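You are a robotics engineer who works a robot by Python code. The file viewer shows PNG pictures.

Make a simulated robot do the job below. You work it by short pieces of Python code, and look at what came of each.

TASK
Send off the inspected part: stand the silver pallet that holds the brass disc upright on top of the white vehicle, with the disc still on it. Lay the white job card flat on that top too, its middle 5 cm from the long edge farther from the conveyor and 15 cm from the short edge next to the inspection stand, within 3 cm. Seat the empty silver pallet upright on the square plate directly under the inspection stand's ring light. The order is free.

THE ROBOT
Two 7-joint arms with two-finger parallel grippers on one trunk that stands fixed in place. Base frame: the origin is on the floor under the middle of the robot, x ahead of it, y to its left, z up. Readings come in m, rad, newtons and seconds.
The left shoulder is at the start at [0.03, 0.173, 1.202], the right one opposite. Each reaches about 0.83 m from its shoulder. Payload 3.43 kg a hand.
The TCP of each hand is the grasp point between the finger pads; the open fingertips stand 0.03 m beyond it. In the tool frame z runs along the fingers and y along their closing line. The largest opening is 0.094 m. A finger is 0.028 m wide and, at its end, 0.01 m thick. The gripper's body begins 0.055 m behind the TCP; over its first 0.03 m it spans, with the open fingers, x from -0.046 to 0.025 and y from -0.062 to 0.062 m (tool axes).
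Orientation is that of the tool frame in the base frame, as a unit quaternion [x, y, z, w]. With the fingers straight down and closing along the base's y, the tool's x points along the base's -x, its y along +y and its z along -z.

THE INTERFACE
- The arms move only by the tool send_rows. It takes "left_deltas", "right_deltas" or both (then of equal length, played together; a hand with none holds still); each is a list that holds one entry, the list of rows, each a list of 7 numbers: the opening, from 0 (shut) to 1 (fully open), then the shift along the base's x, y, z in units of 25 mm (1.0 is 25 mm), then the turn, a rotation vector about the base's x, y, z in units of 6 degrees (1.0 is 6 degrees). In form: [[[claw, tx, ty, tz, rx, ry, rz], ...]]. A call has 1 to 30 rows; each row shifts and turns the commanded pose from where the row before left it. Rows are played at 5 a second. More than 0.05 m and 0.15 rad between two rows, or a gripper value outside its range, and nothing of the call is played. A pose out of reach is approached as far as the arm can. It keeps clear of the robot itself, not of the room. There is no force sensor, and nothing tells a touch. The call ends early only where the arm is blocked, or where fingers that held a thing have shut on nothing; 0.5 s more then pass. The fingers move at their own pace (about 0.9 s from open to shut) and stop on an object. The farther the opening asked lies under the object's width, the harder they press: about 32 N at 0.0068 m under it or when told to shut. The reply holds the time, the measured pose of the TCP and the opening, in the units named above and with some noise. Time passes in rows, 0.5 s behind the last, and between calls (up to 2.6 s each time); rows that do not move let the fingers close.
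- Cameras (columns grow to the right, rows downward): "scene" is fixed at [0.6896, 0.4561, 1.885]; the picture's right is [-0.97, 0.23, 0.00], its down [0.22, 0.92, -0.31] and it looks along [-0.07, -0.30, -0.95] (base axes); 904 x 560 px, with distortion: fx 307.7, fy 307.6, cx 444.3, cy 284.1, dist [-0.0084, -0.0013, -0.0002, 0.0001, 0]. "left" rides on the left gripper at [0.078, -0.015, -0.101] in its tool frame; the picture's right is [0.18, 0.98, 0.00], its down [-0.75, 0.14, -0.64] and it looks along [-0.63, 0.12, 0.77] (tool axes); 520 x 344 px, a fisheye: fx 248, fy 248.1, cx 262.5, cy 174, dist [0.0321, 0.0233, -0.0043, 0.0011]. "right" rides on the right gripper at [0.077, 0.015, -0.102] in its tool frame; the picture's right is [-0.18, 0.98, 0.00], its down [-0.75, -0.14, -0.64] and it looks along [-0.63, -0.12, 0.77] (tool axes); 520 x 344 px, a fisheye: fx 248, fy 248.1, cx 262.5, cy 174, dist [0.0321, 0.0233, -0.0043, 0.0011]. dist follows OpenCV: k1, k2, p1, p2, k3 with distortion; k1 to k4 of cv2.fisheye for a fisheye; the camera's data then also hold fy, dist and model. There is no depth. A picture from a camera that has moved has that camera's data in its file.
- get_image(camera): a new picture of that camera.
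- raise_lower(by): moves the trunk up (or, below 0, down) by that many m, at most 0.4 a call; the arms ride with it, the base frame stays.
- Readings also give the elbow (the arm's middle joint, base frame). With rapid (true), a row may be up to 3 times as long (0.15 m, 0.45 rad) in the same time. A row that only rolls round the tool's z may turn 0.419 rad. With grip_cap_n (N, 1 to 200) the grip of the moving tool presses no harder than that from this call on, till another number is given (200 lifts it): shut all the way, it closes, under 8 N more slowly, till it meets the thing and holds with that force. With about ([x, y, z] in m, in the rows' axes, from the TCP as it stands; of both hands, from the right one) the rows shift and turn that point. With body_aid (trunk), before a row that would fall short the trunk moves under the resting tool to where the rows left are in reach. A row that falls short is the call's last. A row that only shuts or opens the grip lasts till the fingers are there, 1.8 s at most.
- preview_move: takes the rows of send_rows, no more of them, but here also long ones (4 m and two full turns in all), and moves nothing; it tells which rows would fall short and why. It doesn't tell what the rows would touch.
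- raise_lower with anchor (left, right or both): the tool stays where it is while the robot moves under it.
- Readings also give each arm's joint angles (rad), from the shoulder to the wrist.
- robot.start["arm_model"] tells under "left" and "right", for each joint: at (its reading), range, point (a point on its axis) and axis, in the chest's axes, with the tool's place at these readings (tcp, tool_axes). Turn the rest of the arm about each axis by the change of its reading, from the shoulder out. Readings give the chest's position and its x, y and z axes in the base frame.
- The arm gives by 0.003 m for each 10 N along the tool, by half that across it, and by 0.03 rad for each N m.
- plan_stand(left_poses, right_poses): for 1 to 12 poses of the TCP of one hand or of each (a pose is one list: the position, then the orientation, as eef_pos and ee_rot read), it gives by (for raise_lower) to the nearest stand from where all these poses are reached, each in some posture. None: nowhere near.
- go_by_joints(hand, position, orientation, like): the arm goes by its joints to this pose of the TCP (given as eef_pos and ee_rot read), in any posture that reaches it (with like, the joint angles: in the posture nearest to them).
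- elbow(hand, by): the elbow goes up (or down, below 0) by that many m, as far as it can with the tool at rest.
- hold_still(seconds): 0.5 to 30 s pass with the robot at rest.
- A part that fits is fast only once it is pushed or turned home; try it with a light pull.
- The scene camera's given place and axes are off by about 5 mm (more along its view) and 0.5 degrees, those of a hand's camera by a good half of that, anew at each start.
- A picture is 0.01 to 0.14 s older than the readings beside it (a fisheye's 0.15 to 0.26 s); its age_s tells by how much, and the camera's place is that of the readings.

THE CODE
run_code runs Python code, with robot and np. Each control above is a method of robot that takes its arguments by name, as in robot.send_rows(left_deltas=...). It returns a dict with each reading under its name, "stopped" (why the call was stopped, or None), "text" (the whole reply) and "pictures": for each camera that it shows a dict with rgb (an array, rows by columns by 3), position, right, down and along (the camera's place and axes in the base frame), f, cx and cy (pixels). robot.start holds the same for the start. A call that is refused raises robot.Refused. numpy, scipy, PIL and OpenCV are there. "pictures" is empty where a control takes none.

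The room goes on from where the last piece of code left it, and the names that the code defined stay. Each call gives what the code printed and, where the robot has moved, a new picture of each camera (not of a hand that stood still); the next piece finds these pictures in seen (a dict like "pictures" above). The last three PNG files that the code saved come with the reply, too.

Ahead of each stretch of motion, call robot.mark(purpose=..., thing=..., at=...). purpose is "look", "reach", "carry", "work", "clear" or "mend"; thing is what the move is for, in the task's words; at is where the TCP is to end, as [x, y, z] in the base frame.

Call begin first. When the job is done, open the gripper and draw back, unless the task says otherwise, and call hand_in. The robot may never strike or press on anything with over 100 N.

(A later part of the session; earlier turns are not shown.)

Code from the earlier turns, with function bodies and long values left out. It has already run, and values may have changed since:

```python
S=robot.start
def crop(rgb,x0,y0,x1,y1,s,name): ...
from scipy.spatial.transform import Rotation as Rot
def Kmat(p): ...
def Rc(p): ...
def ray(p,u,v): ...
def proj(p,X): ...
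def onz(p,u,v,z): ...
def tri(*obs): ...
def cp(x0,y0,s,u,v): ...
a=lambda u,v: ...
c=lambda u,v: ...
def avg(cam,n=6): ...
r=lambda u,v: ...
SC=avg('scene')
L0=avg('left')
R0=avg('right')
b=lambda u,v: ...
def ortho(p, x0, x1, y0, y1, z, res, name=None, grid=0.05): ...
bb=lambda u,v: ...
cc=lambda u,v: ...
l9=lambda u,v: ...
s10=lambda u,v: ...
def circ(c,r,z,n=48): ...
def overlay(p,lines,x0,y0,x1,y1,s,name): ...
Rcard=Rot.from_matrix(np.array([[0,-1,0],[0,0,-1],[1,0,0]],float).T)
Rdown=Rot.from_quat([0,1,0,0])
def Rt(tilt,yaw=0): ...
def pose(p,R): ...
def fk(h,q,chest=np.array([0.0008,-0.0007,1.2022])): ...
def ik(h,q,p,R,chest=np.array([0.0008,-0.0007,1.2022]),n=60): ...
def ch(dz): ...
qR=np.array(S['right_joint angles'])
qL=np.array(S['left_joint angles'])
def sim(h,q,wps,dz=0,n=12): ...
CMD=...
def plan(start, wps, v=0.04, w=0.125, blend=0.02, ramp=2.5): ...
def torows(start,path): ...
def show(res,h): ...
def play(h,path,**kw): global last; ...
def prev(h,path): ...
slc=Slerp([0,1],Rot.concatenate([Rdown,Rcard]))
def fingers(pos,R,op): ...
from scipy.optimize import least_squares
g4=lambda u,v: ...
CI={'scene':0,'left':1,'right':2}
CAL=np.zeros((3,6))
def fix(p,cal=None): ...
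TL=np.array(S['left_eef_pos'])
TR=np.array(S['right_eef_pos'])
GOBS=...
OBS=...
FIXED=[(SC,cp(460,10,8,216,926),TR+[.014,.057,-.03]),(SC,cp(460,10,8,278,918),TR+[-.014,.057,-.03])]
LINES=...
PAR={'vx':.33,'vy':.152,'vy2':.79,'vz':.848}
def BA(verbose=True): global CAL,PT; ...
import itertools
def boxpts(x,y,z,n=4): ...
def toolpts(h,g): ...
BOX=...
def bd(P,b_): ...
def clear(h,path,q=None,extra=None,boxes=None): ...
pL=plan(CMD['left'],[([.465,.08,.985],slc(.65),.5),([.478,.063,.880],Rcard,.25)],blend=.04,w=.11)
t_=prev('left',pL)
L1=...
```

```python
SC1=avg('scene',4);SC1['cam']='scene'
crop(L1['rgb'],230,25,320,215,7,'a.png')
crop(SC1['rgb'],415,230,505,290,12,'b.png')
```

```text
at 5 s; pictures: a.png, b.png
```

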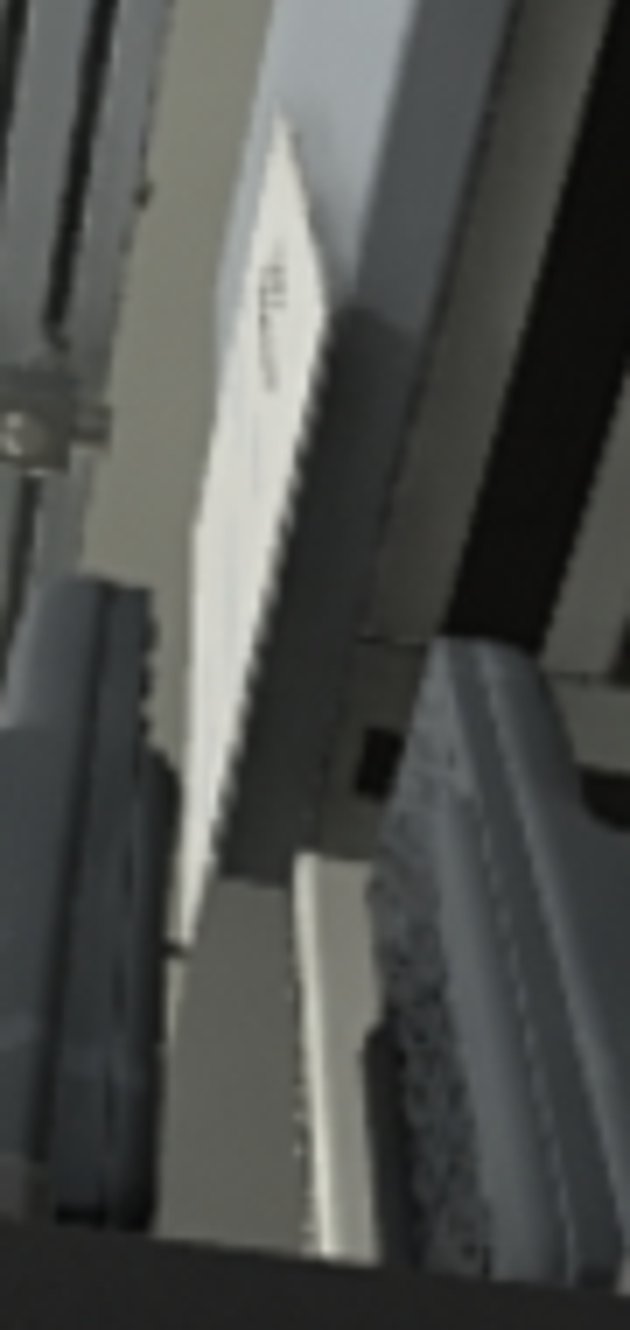

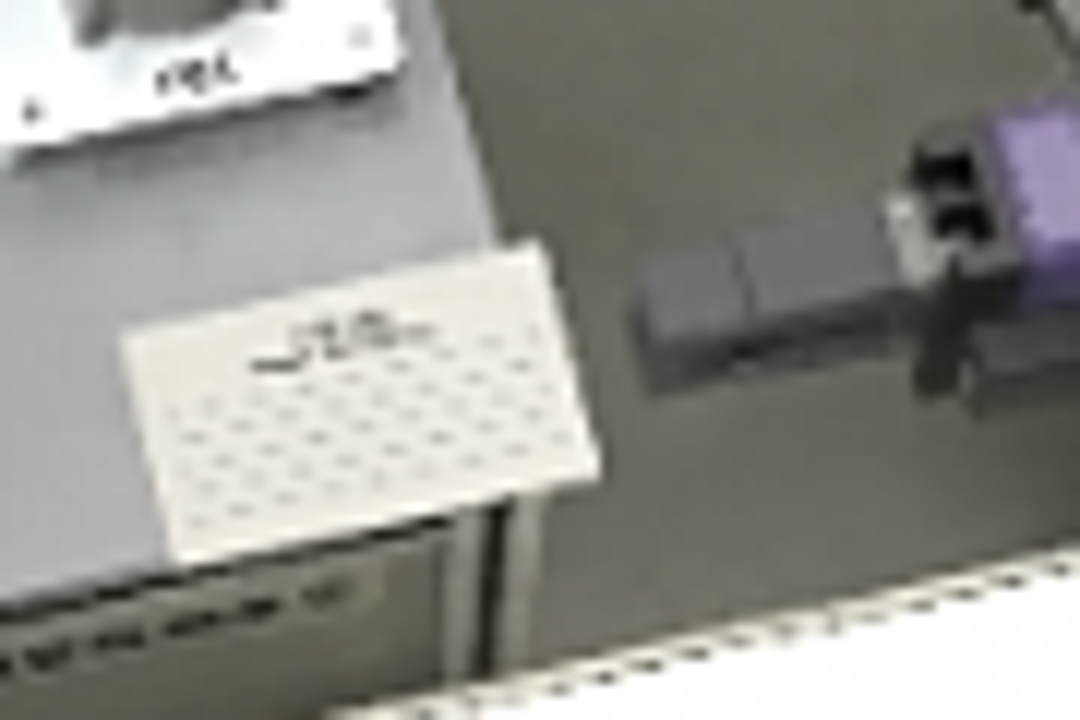

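```python
l7=lambda u,v:cp(230,25,7,u,v); s12=lambda u,v:cp(415,230,12,u,v)
OBS['card']=[(SC,*s12(541,240)),(L0,*l9(1068,183)),(R0,*r(1100,143)),(L1,*l7(328,308))]
OBS['cardfar']=[(SC,*s12(120,333)),(R0,*r(1001,376)),(L1,*l7(280,110))]
OBS['card_fp']=[(SC,*s12(177,570)),(L1,*l7(194,530))]
OBS['card_np']=[(SC,*s12(602,477)),(L1,*l7(185,952))]
OBS['stand_fp']=[(SC,*a(290,1112)),(R0,*r(1003,535)),(L1,*l7(218,290))]
FIXED+=[(SC,s12(647,392),np.array([.5076,.0767,.8801-.0117-.009])),(SC,s12(640,256),np.array([.5076,.0495,.8801+.0117+.009]))]
LINES+=[('sx',0,'sz',L1,l7(415,2)),('sx',0,'sz',L1,l7(356,262)),('sx',0,'sz',SC,s12(462,100)),('sx',0,'sz',SC,s12(498,238)),('sx',0,'sz',L0,l9(1050,210)),('sx',0,'sz',L0,l9(250,125)),('sx',0,'sz',R0,r(1080,167)),('sx',0,'sz',R0,r(30,320))]
PAR.update(sx=.541,sz=.877)
BA()
f1=fix(L1)
def onx(p,u,v,x,ax=0):
    o,d=ray(p,u,v); return o+d*(x-o[ax])/d[ax]
print(f1['position'])
for q in [(415,2),(356,262),(520,2),(218,876),(290,886)]: print(onx(f1,*l7(*q),.5415))
for q in [(293,900),(300,1050),(312,1240)]: print('veh',onx(f1,*l7(*q),.15,1))
for p,uv in [(SC,s12(462,100)),(SC,s12(498,238)),(L0,l9(1050,210)),(R0,r(1080,167))]: print(onz(fix(p),*uv,PT['card'][2]-.0015))
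```

```text
[[ 0.0015  0.0055  0.0002 -0.0031  0.0023  0.0025]
 [-0.0043  0.006  -0.0021  0.0036  0.003   0.0018]
 [-0.     -0.0006  0.0008 -0.0044  0.0061  0.0024]] [ 0.0136  0.0475  0.0301  0.0248  0.0214  0.0389 -0.0639] {'vx': 0.3322, 'vy': 0.1497, 'vy2': 0.7896, 'vz': 0.8545, 'sx': 0.5405, 'sz': 0.8785} [0.0015 0.0013 0.0036 0.0014 0.0016 0.0004]
prior   [ 0.3  1.1  0.  -0.4  0.3  0.3 -1.4  2.  -0.5  0.7  0.6  0.4 -0.  -0.2  0.2 -0.9  1.2  0.5]
g   [-1.1  1.6  0.1]
Gleft   [ 1.  -0.2 -0.5  0.7 -1.   0.  -0.8  0.3 -0.2 -0.3  0.2  0.2  0.3  0.5 -0.1 -0.3]
Gright   [-0.4  0.2 -0.2 -0.5 -0.3 -0.1  0.3  0.5  0.1  0.2  0.2  0.4  0.1  0.  -0.3 -0.7]
card [0.5298 0.0311 0.8813] [0.0011 0.0006 0.0004] [-0.3  0.3  0.7 -0.8  1.5  0.6  0.2 -0.5]
eh_np [ 0.5676 -0.039   0.897 ] [0.0013 0.001  0.0012] [-0.1  0.1 -0.1 -0.1  0.   0.1]
eh_nm [ 0.5674 -0.1381  0.8978] [0.0018 0.0025 0.0026] [ 0.1 -0.2  0.1  0. ]
eh_fp [ 0.6675 -0.0392  0.8967] [0.0021 0.0019 0.0024] [ 0.  -0.8  0.5  0. ]
dh_np [ 0.5623 -0.255   0.9183] [0.0019 0.0031 0.0026] [-0.1  0.2 -0.1 -0. ]
dh_nm [ 0.5633 -0.3554  0.9181] [0.002  0.0009 0.0019] [-0.2 -0.2  0.1 -0.1]
pinB [ 0.5902 -0.0614  0.9499] [0.0014 0.001  0.0012] [-0.3  1.1 -0.1 -1.1]
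pinC [ 0.6465 -0.0615  0.9505] [0.0016 0.0011 0.0013] [ 0.1 -0.4  0.1  0.5]
cardfar [0.6572 0.0326 0.8815] [0.0018 0.0009 0.0007] [ 0.   0.8  0.8  0.1  0.2 -0.5]
card_fp [0.6564 0.1077 0.8819] [0.0021 0.0012 0.0007] [ 0.2  0.3 -0.  -0.1]
card_np [0.5307 0.1073 0.8814] [0.0018 0.0014 0.0005] [-0.1 -0.1  0.   0. ]
stand_fp [0.7997 0.1019 0.8792] [0.0023 0.0013 0.001 ] [ 0.7  0.2 -1.5  0.4 -0.4  0.5]
fixed   [ 0.4 -0.1  0.5 -0.7 -0.1  0.1 -0.8 -0.2]
lines   [-0.2 -0.1  0.5  0.5 -0.3 -0.8  0.3  0.3  0.5 -0.1 -0.1 -0.3 -0.3  0.  -1.   0.5  0.4  0.1 -0.1  0.3 -0.6  0.3  0.1 -0.1  0.   0.2 -0.3  0.3  0.5 -0.8]
[ 0.3702 -0.01    0.899 ]
[0.5415 0.0028 0.8784]
[0.5415 0.029  0.8783]
[0.5415 0.0006 0.8688]
[0.5415 0.1034 0.8783]
[0.5415 0.1032 0.8696]
veh [0.6082 0.15   0.857 ]
veh [0.569  0.15   0.8573]
veh [0.5298 0.15   0.8571]
[ 0.5407 -0.0201  0.8798]
[0.5412 0.0264 0.8798]
[0.5387 0.0239 0.8798]
[0.5407 0.024  0.8798]
at 5 s; pictures: none, as the robot has not moved
```

```python
robot.mark(purpose='reach',thing='white job card',at=[.5088,.065,.8806])
pp=plan(CMD['left'],[([.5088,.065,.8806],Rcard,.2)],v=.012,ramp=2)
pp+=[(pp[-1][0],Rcard,0.0)]
play('left',pp)
L2=avg('left',2);L2['cam']='left'
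crop(L2['rgb'],200,0,340,215,6,'a.png')
SC2=avg('scene',3);SC2['cam']='scene'
crop(SC2['rgb'],415,230,505,290,12,'b.png')
```

```text
left stopped None t 6.9 pos [0.5083, 0.0658, 0.8816] cmd [0.5088 0.065  0.8806] roterr deg [ 0.06 -0.06 -0.17] open 0.0006 q [0.525, 1.695, 0.4, 1.827, -0.532, -1.695, 0.684] elbow [0.3104, 0.2876, 1.085] chest [0.0007, -0.0007, 1.2022]
at 7 s; pictures: scene, left, a.png, b.png
```

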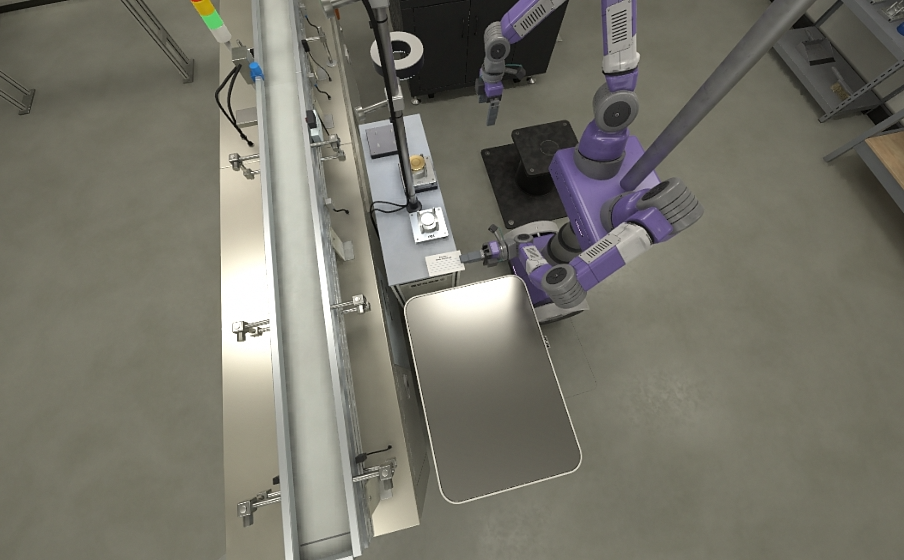

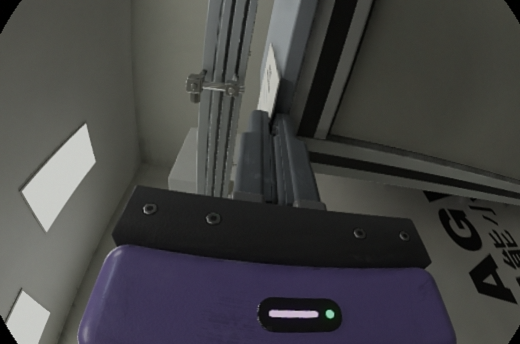

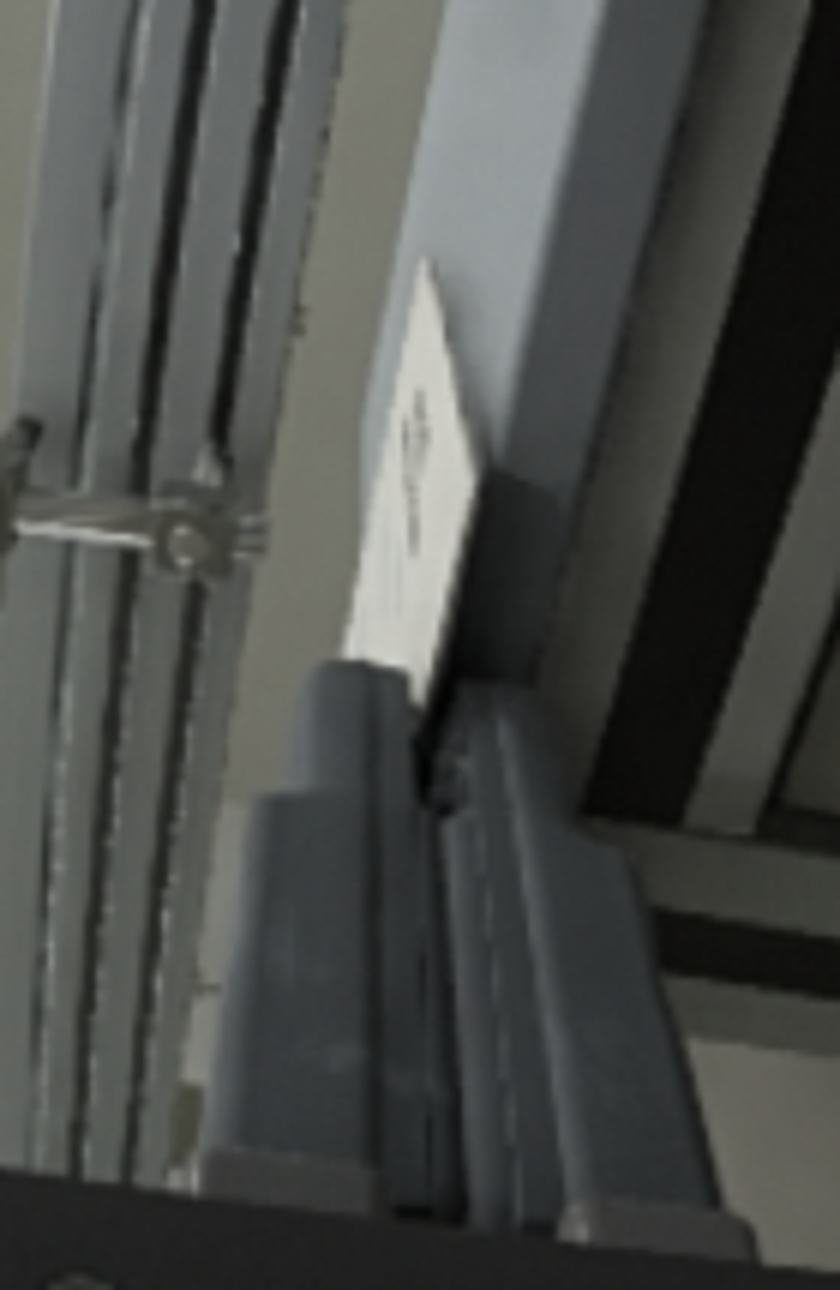

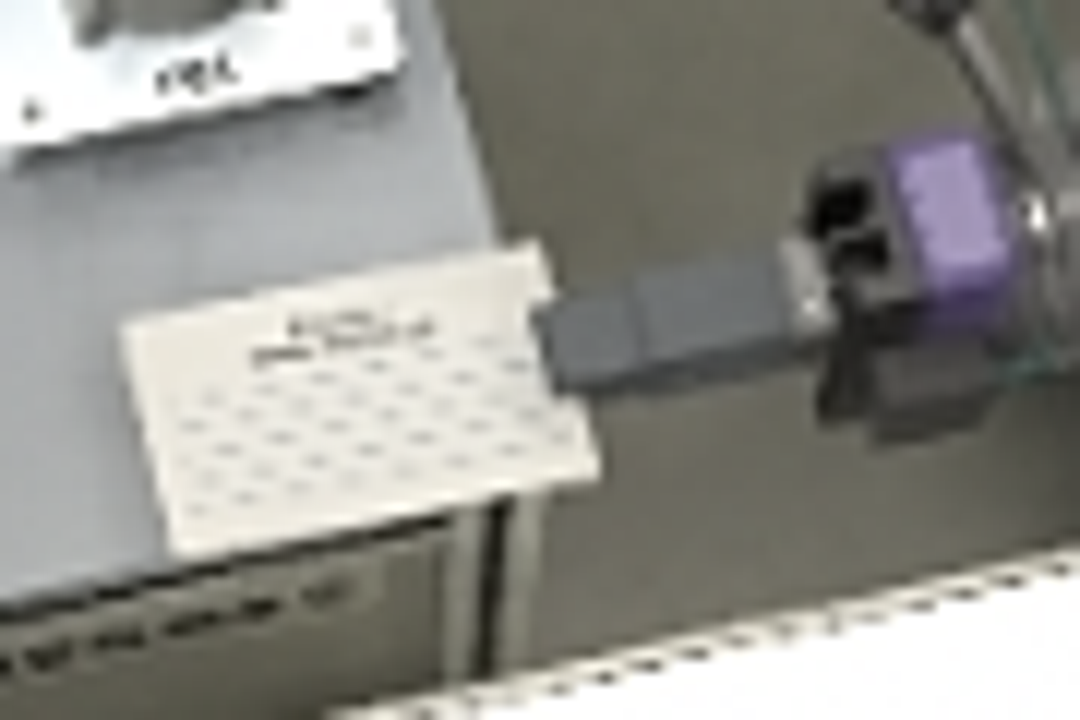

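```python
print('estop',tri((fix(L0),284,7),(fix(R0),450,2)))
robot.mark(purpose='carry',thing='white job card',at=[.297,.296,.858])
pp=plan(CMD['left'],[([.498,.066,.94],Rcard,0)],v=.025,ramp=2)
play('left',pp)
L3=avg('left',2);L3['cam']='left'
crop(L3['rgb'],200,0,440,215,5,'a.png')
SC3=avg('scene',3);SC3['cam']='scene'
crop(SC3['rgb'],415,220,505,280,12,'b.png')
BOX['veh']=([.33,.148,0],[.775,.79,.857])
pp=plan(CMD['left'],[([.47,.15,.965],Rcard,0),([.41,.29,.955],Rcard,0),([.305,.296,.91],Rcard,0),([.296,.296,.872],Rcard,0)],v=.032,blend=.025)
print(len(pp),prev('left',pp));clear('left',pp,np.array(last['left_joint angles']))
```

```text
estop (array([0.3097, 0.328 , 0.2996]), [0.0, 0.0])
left stopped None t 8.4 pos [0.4967, 0.0655, 0.9402] cmd [0.498 0.066 0.94 ] roterr deg [ 0.06  0.06 -0.06] open 0.0005 q [0.532, 1.567, 0.466, 2.039, -0.476, -1.752, 0.599] elbow [0.3167, 0.3038, 1.1225] chest [0.0008, -0.0007, 1.2022]
15 every row is in reach
{'veh': (0.005, 'fing', 14), 'stand': (0.0526, 'fing', 0), 'post': (0.248, 'fing', 0), 'ring': (0.4058, 'cam', 0), 'epal': (0.099, 'fing', 0), 'epins': (0.1299, 'fing', 0)} [ 1.14  1.41 -0.14  2.15 -1.24 -1.85  0.87]
at 8 s; pictures: scene, left, a.png, b.png
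```

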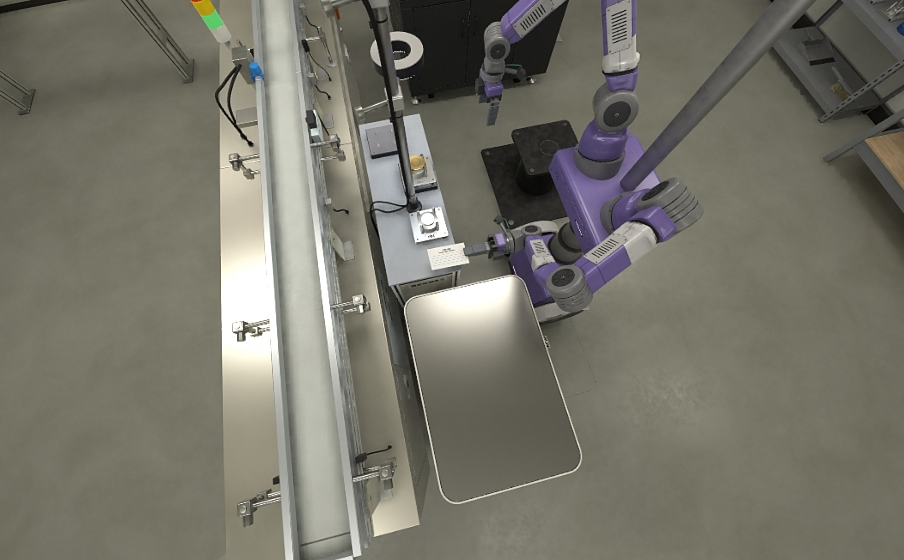

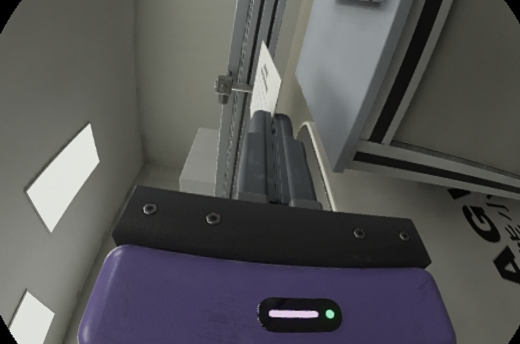

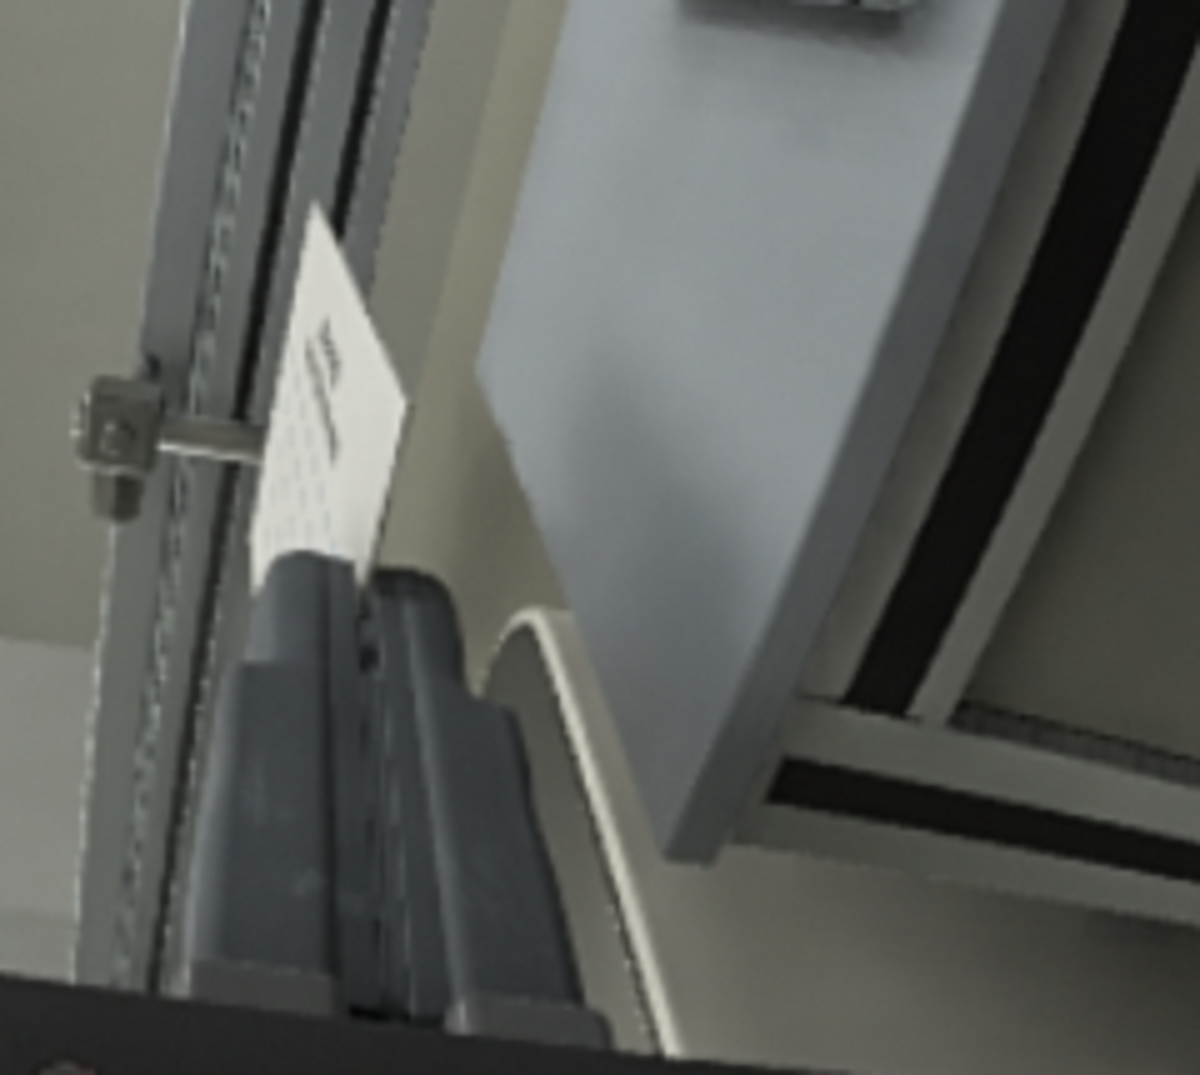

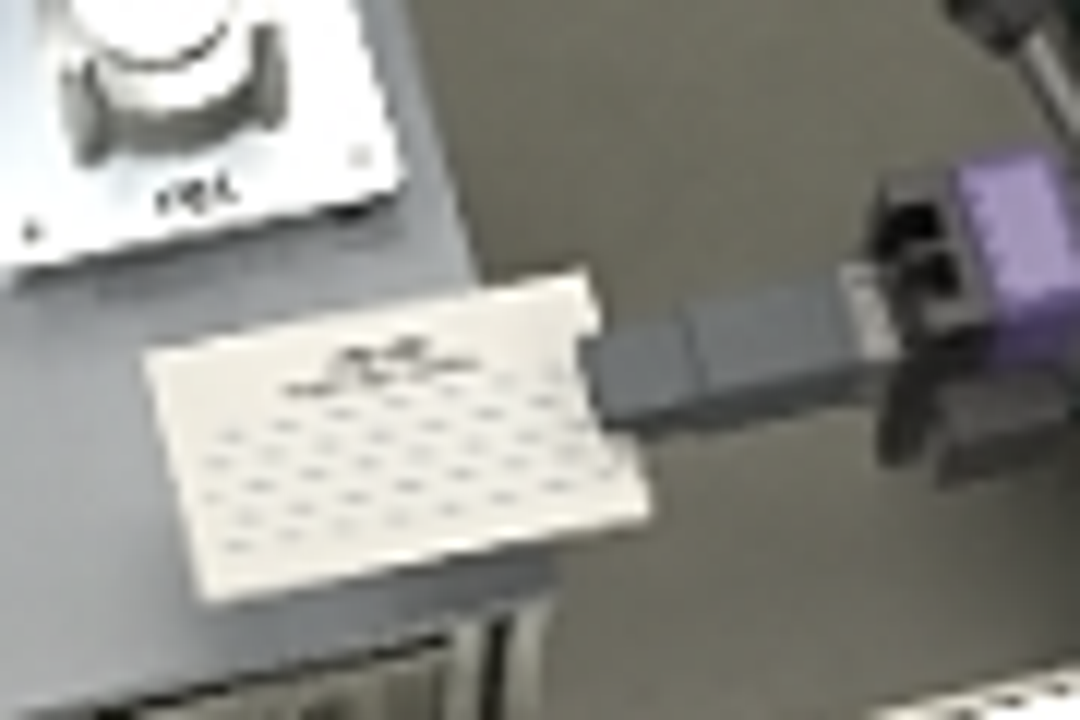

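```python
l5=lambda u,v:cp(200,0,5,u,v); s12b=lambda u,v:cp(415,220,12,u,v)
OBS['stand_fp'].append((L3,*l5(474,368)))
LINES+=[('vy',1,'vz',L3,l5(600,765)),('vy',1,'vz',L3,l5(668,1000)),('vy',1,'vz',L1,l7(318,1000))]
BA(False);print(PAR)
print(tri((fix(L3),*l5(314,198)),(fix(SC3),*s12b(140,352))),tri((fix(L3),*l5(407,403)),(fix(SC3),*s12b(586,264))))
play('left',pp)
L4=avg('left',3);L4['cam']='left'
crop(L4['rgb'],200,0,440,215,5,'a.png')
SC4=avg('scene',3);SC4['cam']='scene'
crop(SC4['rgb'],480,265,570,345,12,'b.png')
```

```text
{'vx': np.float64(0.3323999697301656), 'vy': np.float64(0.1499793670140406), 'vy2': np.float64(0.7910243573808412), 'vz': np.float64(0.8542117447852166), 'sx': np.float64(0.5408966031084815), 'sz': np.float64(0.8784228630625709)}
(array([0.6479, 0.0314, 0.9493]), [0.0005, 0.0005]) (array([0.5194, 0.0307, 0.9405]), [0.0002, 0.0002])
left stopped None t 11.8 pos [0.2953, 0.2959, 0.8742] cmd [0.296 0.296 0.872] roterr deg [ 0.06 -0.06 -0.17] open 0.0005 q [1.295, 1.403, -0.014, 2.155, -1.326, -1.691, 0.82] elbow [0.1157, 0.4729, 1.1168] chest [0.0007, -0.0006, 1.2027]
at 12 s; pictures: scene, left, a.png, b.png
```

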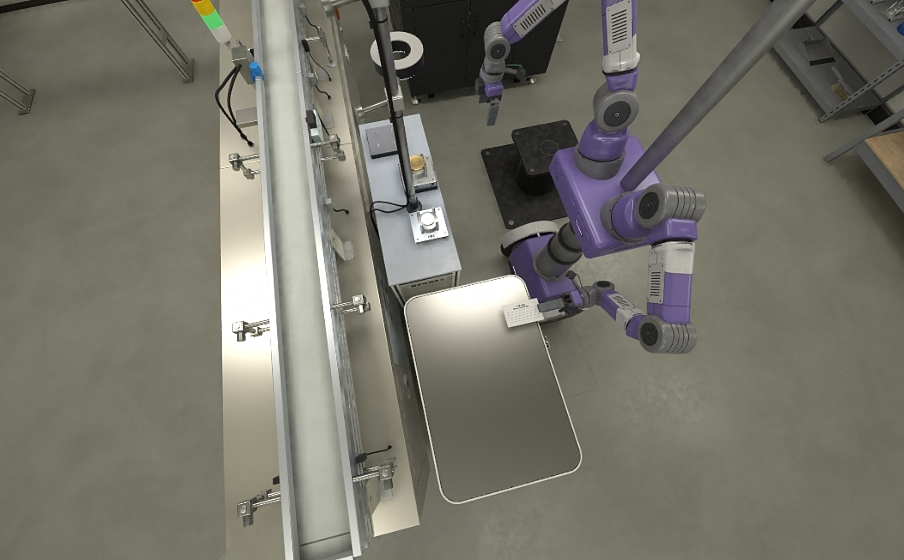

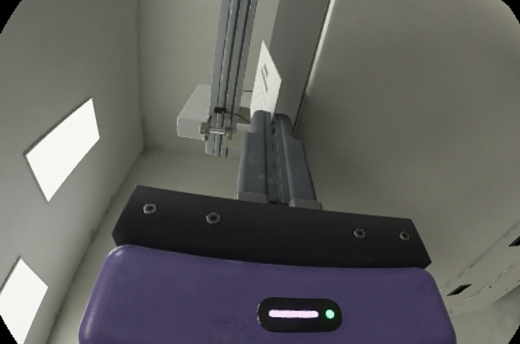

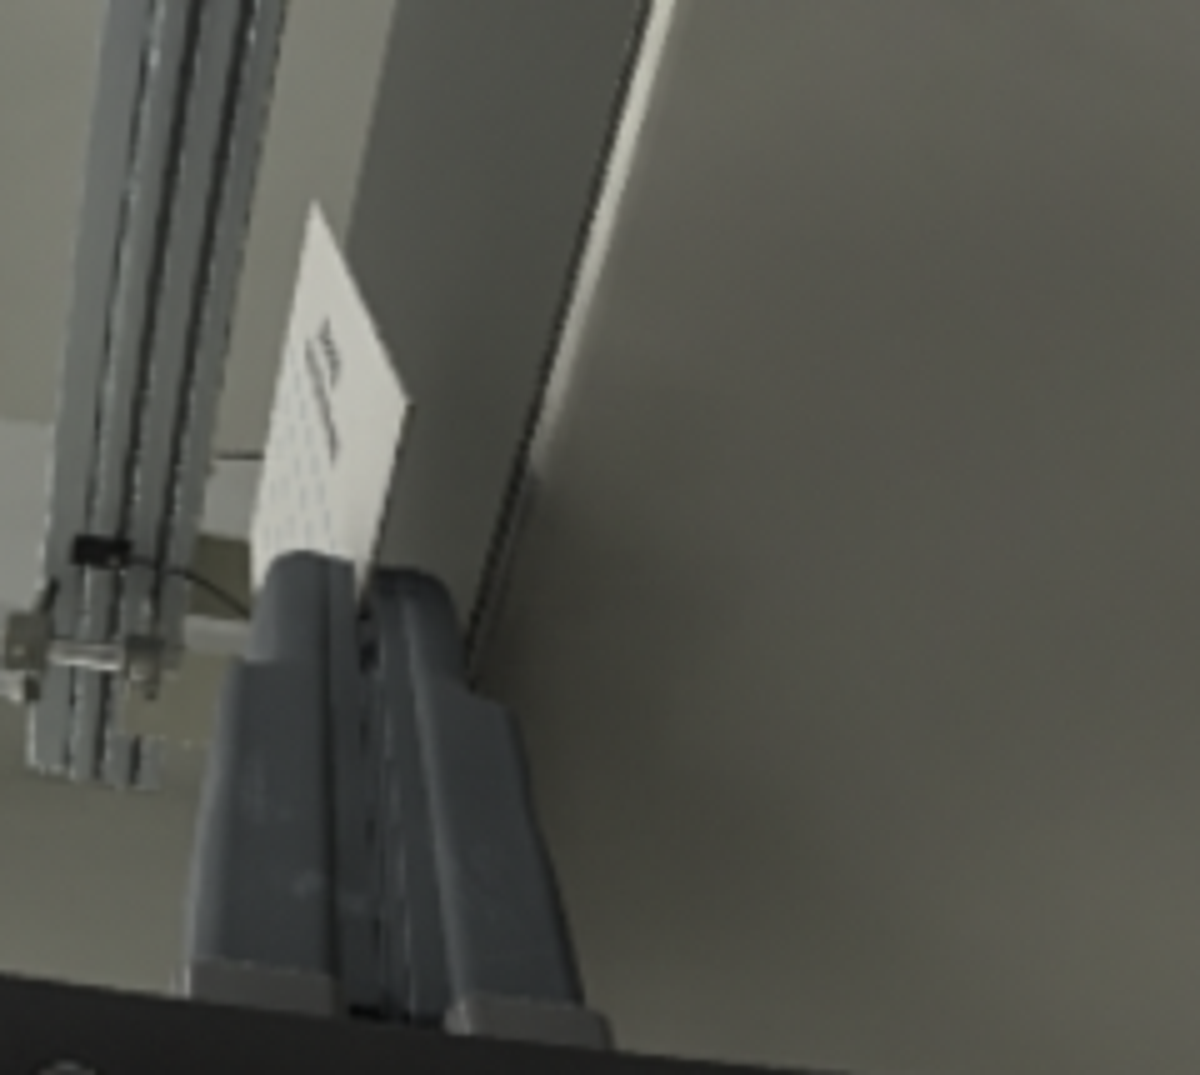

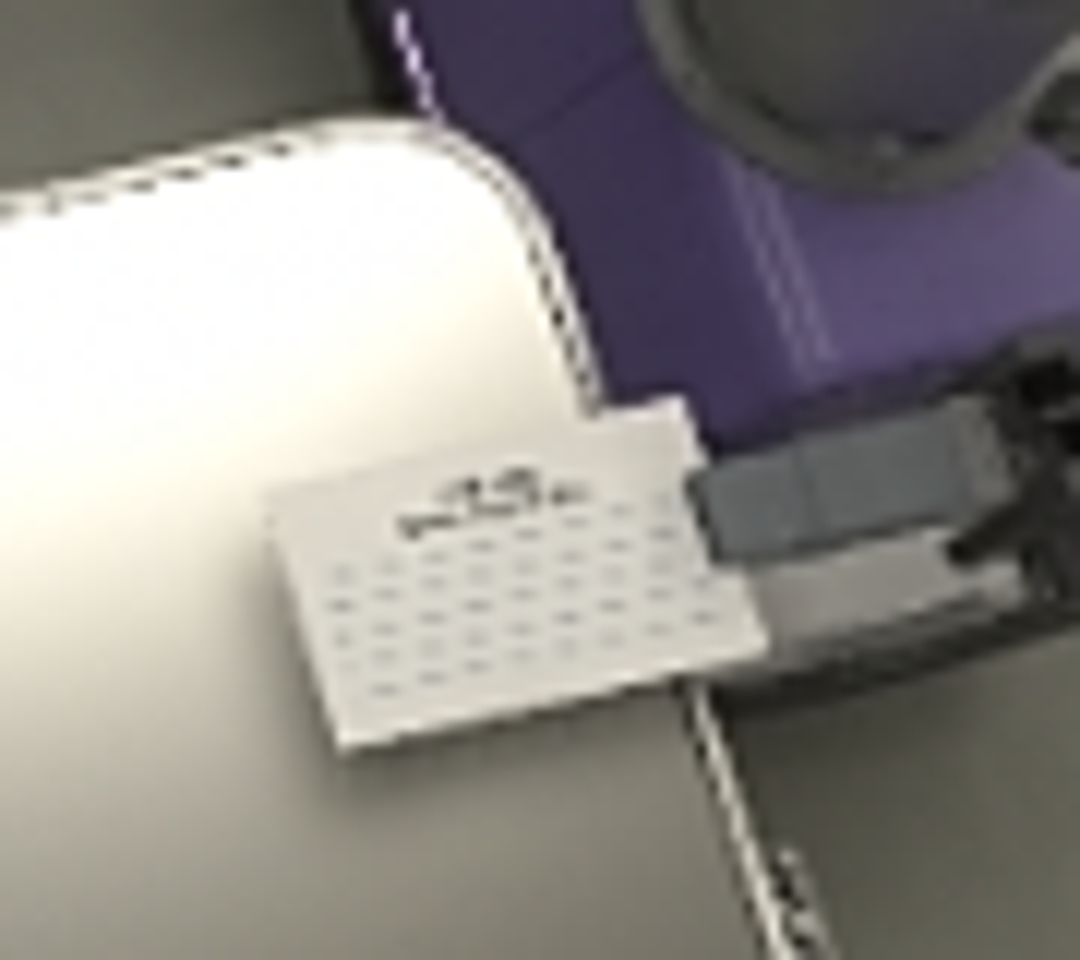

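```python
f4=fix(L4);print(f4['position'],L4['position'])
for n_,qs,x in [('metal edge',[(641,2),(565,300),(498,550)],.339),('white inner',[(654,2),(576,300)],.339),('white outer',[(677,2),(592,300)],.333),('far',[(393,2),(348,240)],.766)]:
    print(n_,[onx(f4,*l5(*q),x) for q in qs])
s4=lambda u,v:cp(480,265,12,u,v)
fs=fix(SC4)
print([onz(fs,*s4(*q),.856) for q in [(602,390),(706,690),(795,940),(20,188),(270,130)]])
print([onz(fs,*s4(*q),.858) for q in [(572,390),(686,700),(767,940),(20,218),(270,160)]])
print([onz(fs,*s4(*q),z) for q,z in [((683,395),.8745),((771,650),.8745),((340,753),.883),((265,490),.883)]])
print(onz(fs,*cc(155,700),.856),onz(fs,*cc(165,700),.858))
```

```text
[0.1887 0.2208 0.8909] [0.1942 0.217  0.8872]
metal edge [array([0.339 , 0.213 , 0.8546]), array([0.339 , 0.2498, 0.8539]), array([0.339 , 0.2844, 0.8533])]
white inner [array([0.339 , 0.2126, 0.8532]), array([0.339 , 0.2494, 0.8526])]
white outer [array([0.333 , 0.2122, 0.8522]), array([0.333 , 0.2478, 0.8523])]
far [array([0.766, 0.217, 0.855]), array([0.766 , 0.3257, 0.8527])]
[array([0.3334, 0.2508, 0.856 ]), array([0.3325, 0.3413, 0.856 ]), array([0.3312, 0.4134, 0.856 ]), array([0.4807, 0.1522, 0.856 ]), array([0.4039, 0.1519, 0.856 ])]
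[array([0.3425, 0.2492, 0.858 ]), array([0.3396, 0.3429, 0.858 ]), array([0.3394, 0.4117, 0.858 ]), array([0.4836, 0.1617, 0.858 ]), array([0.4071, 0.1615, 0.858 ])]
[array([0.3179, 0.2613, 0.8745]), array([0.3177, 0.3369, 0.8745]), array([0.4448, 0.3377, 0.883 ]), array([0.4435, 0.262 , 0.883 ])]
[0.7716 0.4895 0.856 ] [0.7654 0.4909 0.858 ]
at 12 s; pictures: none, as the robot has not moved
```

```python
robot.mark(purpose='carry',thing='white job card',at=[.2985,.301,.8562])
pp=plan(CMD['left'],[([.2985,.301,.8562],Rcard,0)],v=.008,ramp=2)
pb=plan((pp[-1][0],Rcard,.3),[([.235,.305,.857],Rcard,.3)],v=.025,ramp=2)
t_=prev('left',pp+pb);print(t_)
if t_.startswith('every'):
    play('left',pp)
    robot.mark(purpose='clear',thing='white job card',at=[.235,.305,.857])
    play('left',[(pp[-1][0],Rcard,.3)]+pb)
    L5=avg('left',3);L5['cam']='left'
    crop(L5['rgb'],200,0,440,215,5,'a.png')
    SC5=avg('scene',3);SC5['cam']='scene'
    ortho(fix(SC5),.28,.55,.12,.42,.856,.0004,'b.png',.05)
```

```text
every row is in reach
left stopped None t 13.1 pos [0.2971, 0.3019, 0.857] cmd [0.2985 0.301  0.8562] roterr deg [ 0.06 -0.06 -0.17] open 0.0005 q [1.297, 1.435, -0.014, 2.087, -1.323, -1.682, 0.857] elbow [0.1143, 0.4703, 1.105] chest [0.0007, -0.0007, 1.2027]
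left stopped None t 15.1 pos [0.2326, 0.3054, 0.8578] cmd [0.235 0.305 0.857] roterr deg [ 0.06 -0.06 -0.06] open 0.0287 q [1.452, 1.436, -0.096, 2.108, -1.511, -1.7, 0.827] elbow [0.0651, 0.479, 1.0991] chest [0.0007, -0.0007, 1.2023]
at 15 s; pictures: scene, left, a.png, b.png
```

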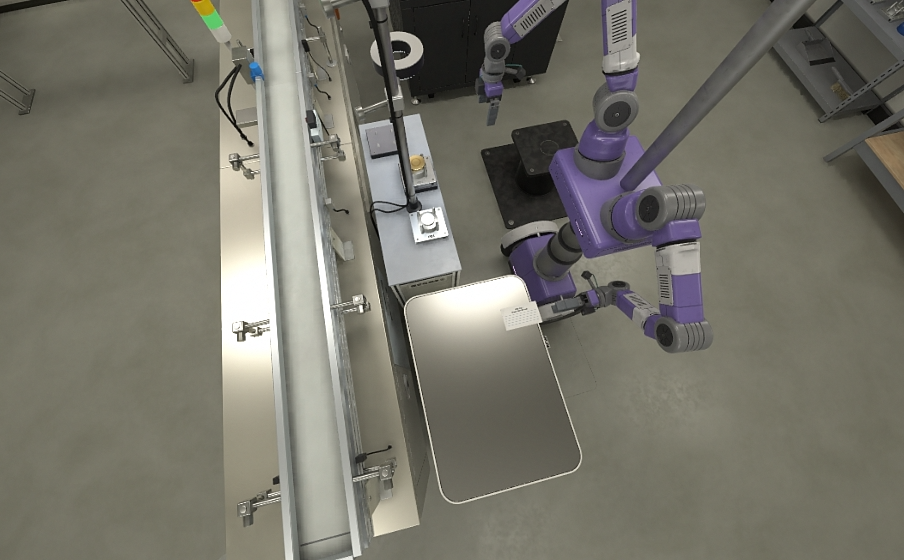

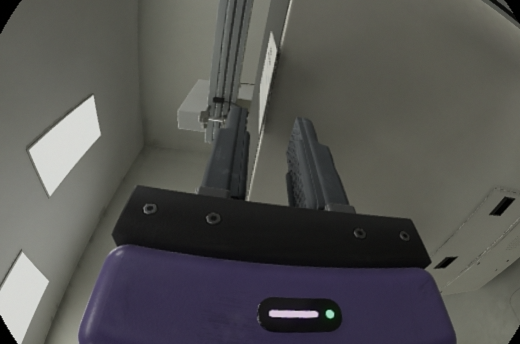

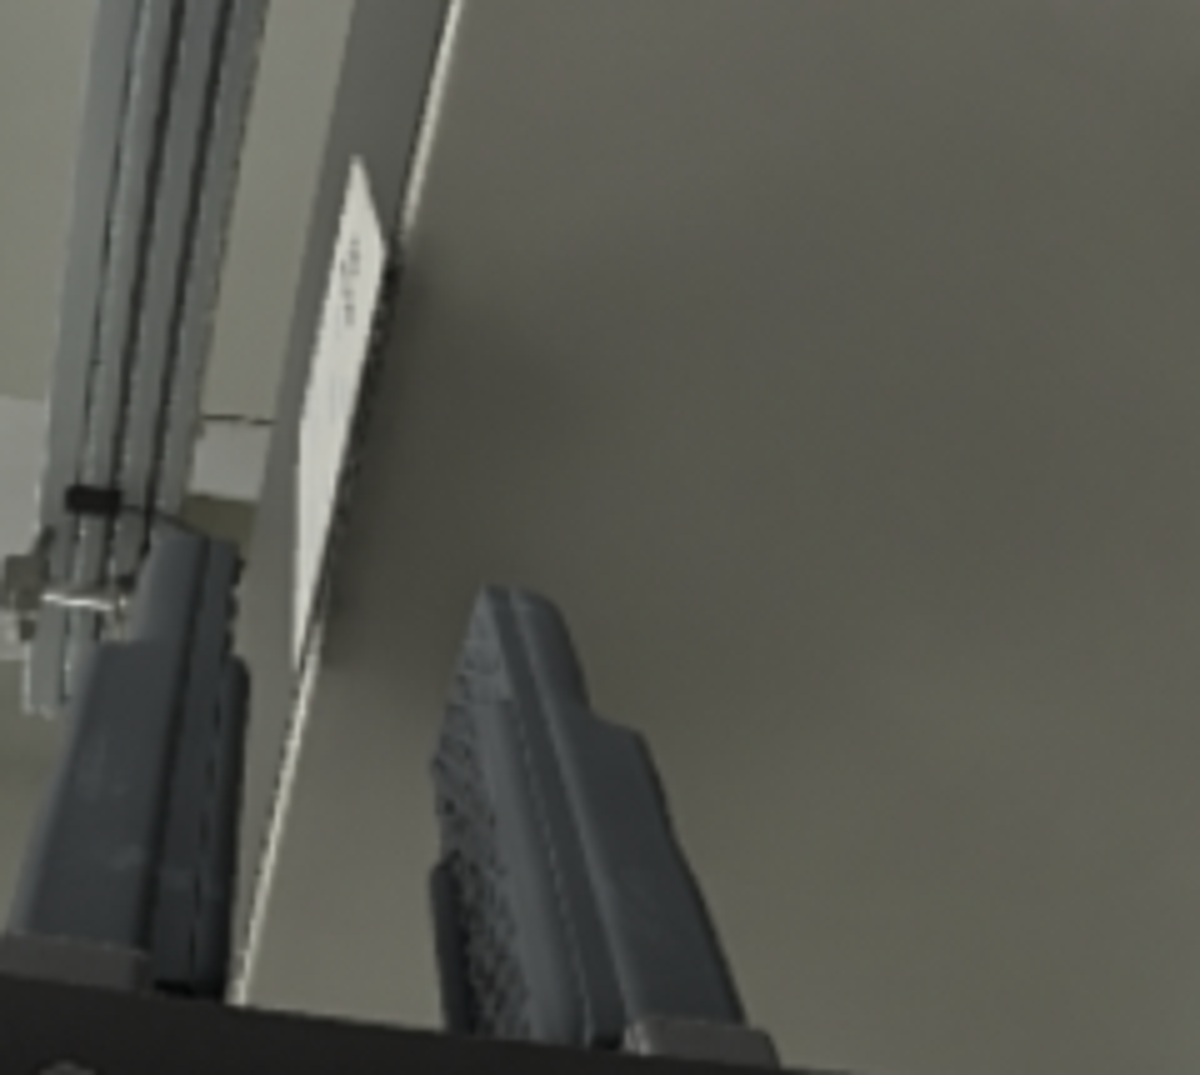

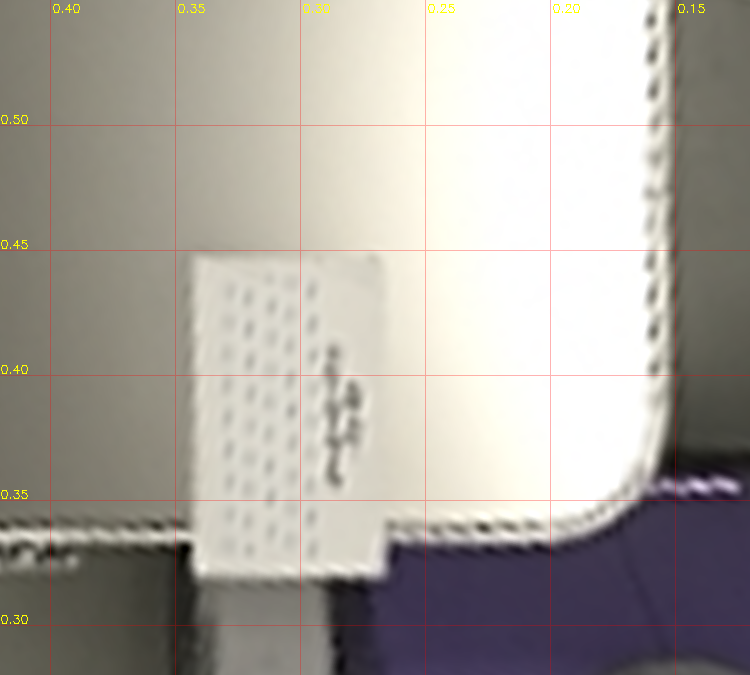

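```python
R25=Rt(25)
pp=plan(CMD['right'],[([.53,-.315,1.075],Rt(23),1),([.568,-.305,1.033],R25,1)],v=.035,blend=.03)
t_=prev('right',pp+[([.604,-.305,.955],R25,1),([.604,-.305,.995],R25,1),([.47,-.27,1.0],R25,1),([.455,0,1.0],Rt(25,10),1),([.54,.25,.95],Rt(25,20),1),([.54,.25,.91],Rt(25,20),1)]);print(len(pp),t_)
clear('right',pp,qR)
if t_.startswith('every'):
    robot.mark(purpose='reach',thing='silver pallet that holds the brass disc',at=[.604,-.305,.955])
    play('right',pp)
    R1=avg('right',4);R1['cam']='right';stR1=last
    crop(R1['rgb'],150,60,400,260,5,'a.png')
```

```text
10 every row is in reach
{'veh': (0.4191, 'fing', 9), 'stand': (0.1209, 'fing', 9), 'post': (0.055, 'fing', 9), 'ring': (0.0485, 'wrist', 9), 'epal': (0.1407, 'fing', 9), 'epins': (0.1338, 'fing', 9)} [ 0.22  0.65 -0.05  1.67 -0.5   0.35  0.1 ]
right stopped None t 17.6 pos [0.569, -0.3056, 1.0324] cmd [ 0.568 -0.305  1.033] roterr deg [ 0.02  0.04 -0.11] open 0.0942 q [0.211, 0.654, -0.063, 1.656, -0.476, 0.354, 0.082] elbow [0.2446, -0.3019, 1.4071] chest [0.0008, -0.0008, 1.2023]
at 18 s; pictures: scene, right, a.png
```

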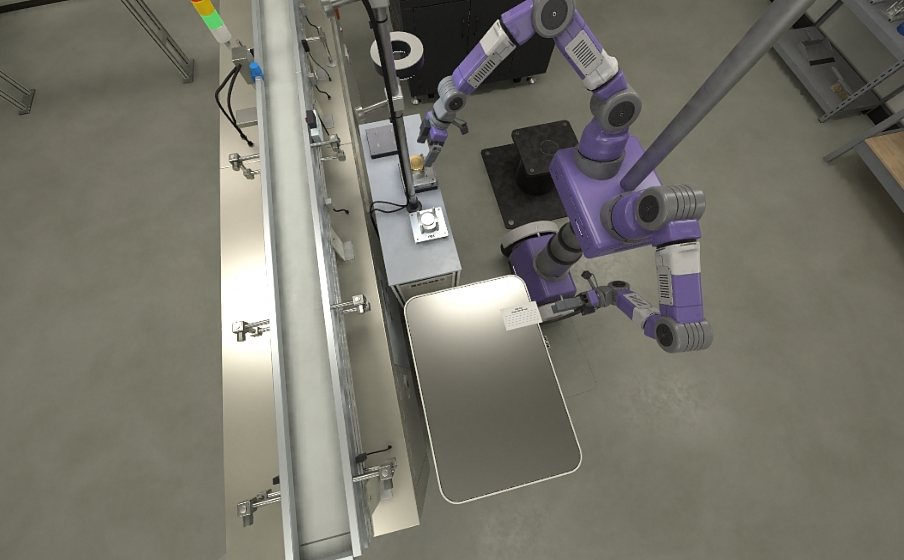

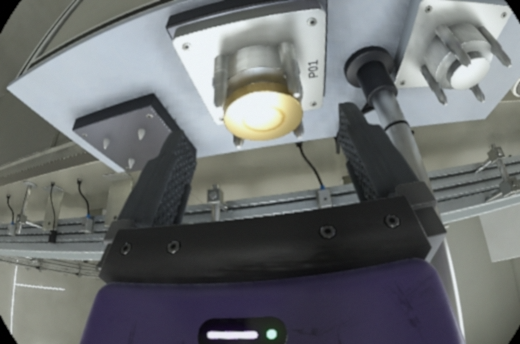

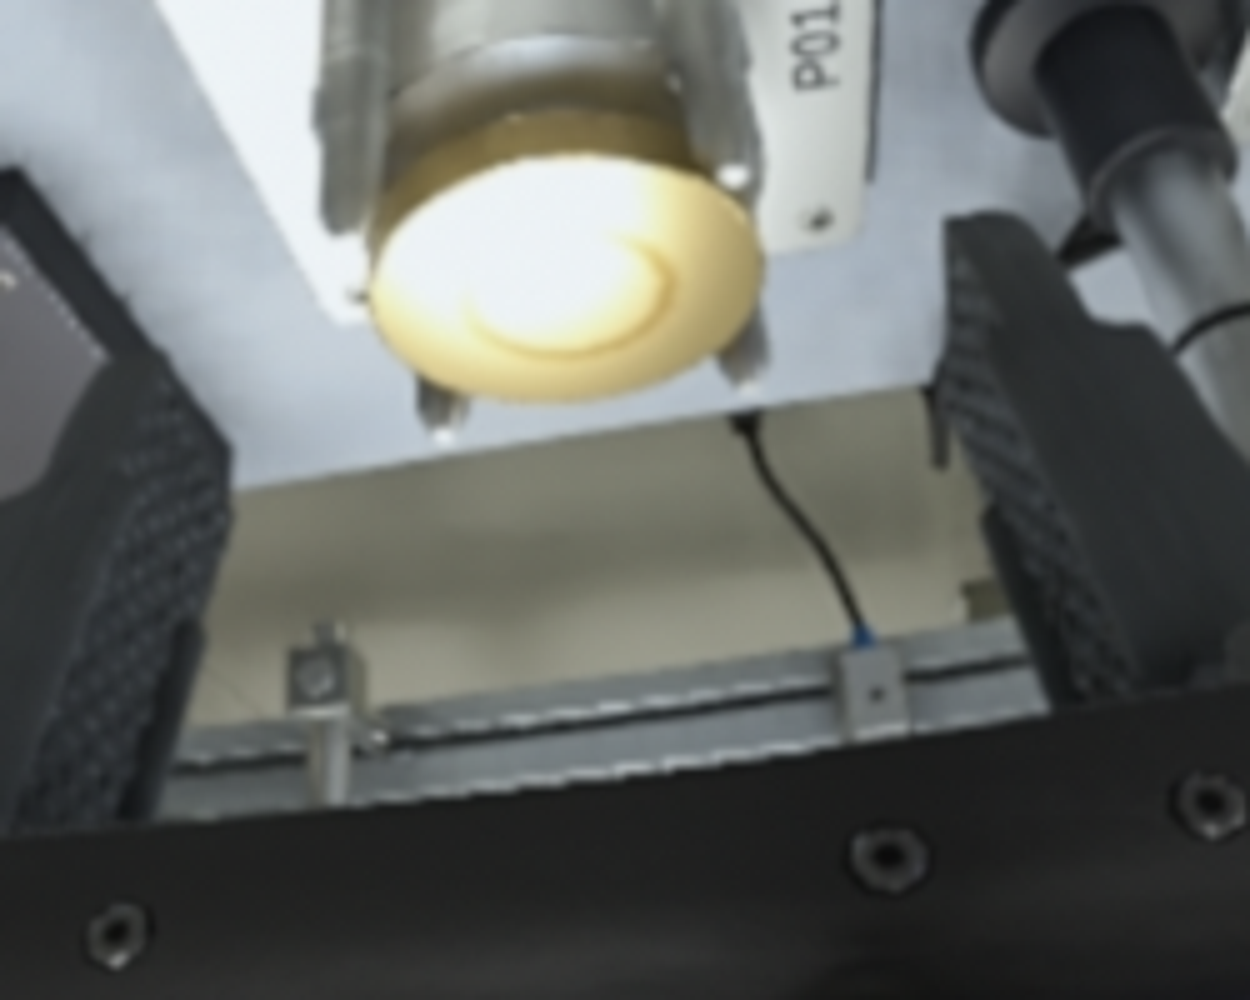

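```python
crop(R1['rgb'],160,0,340,155,7,'a.png')
crop(R1['rgb'],385,0,520,115,9,'b.png')
crop(R1['rgb'],65,85,185,185,9,'c.png')
```

```text
at 18 s; pictures: a.png, b.png, c.png
```

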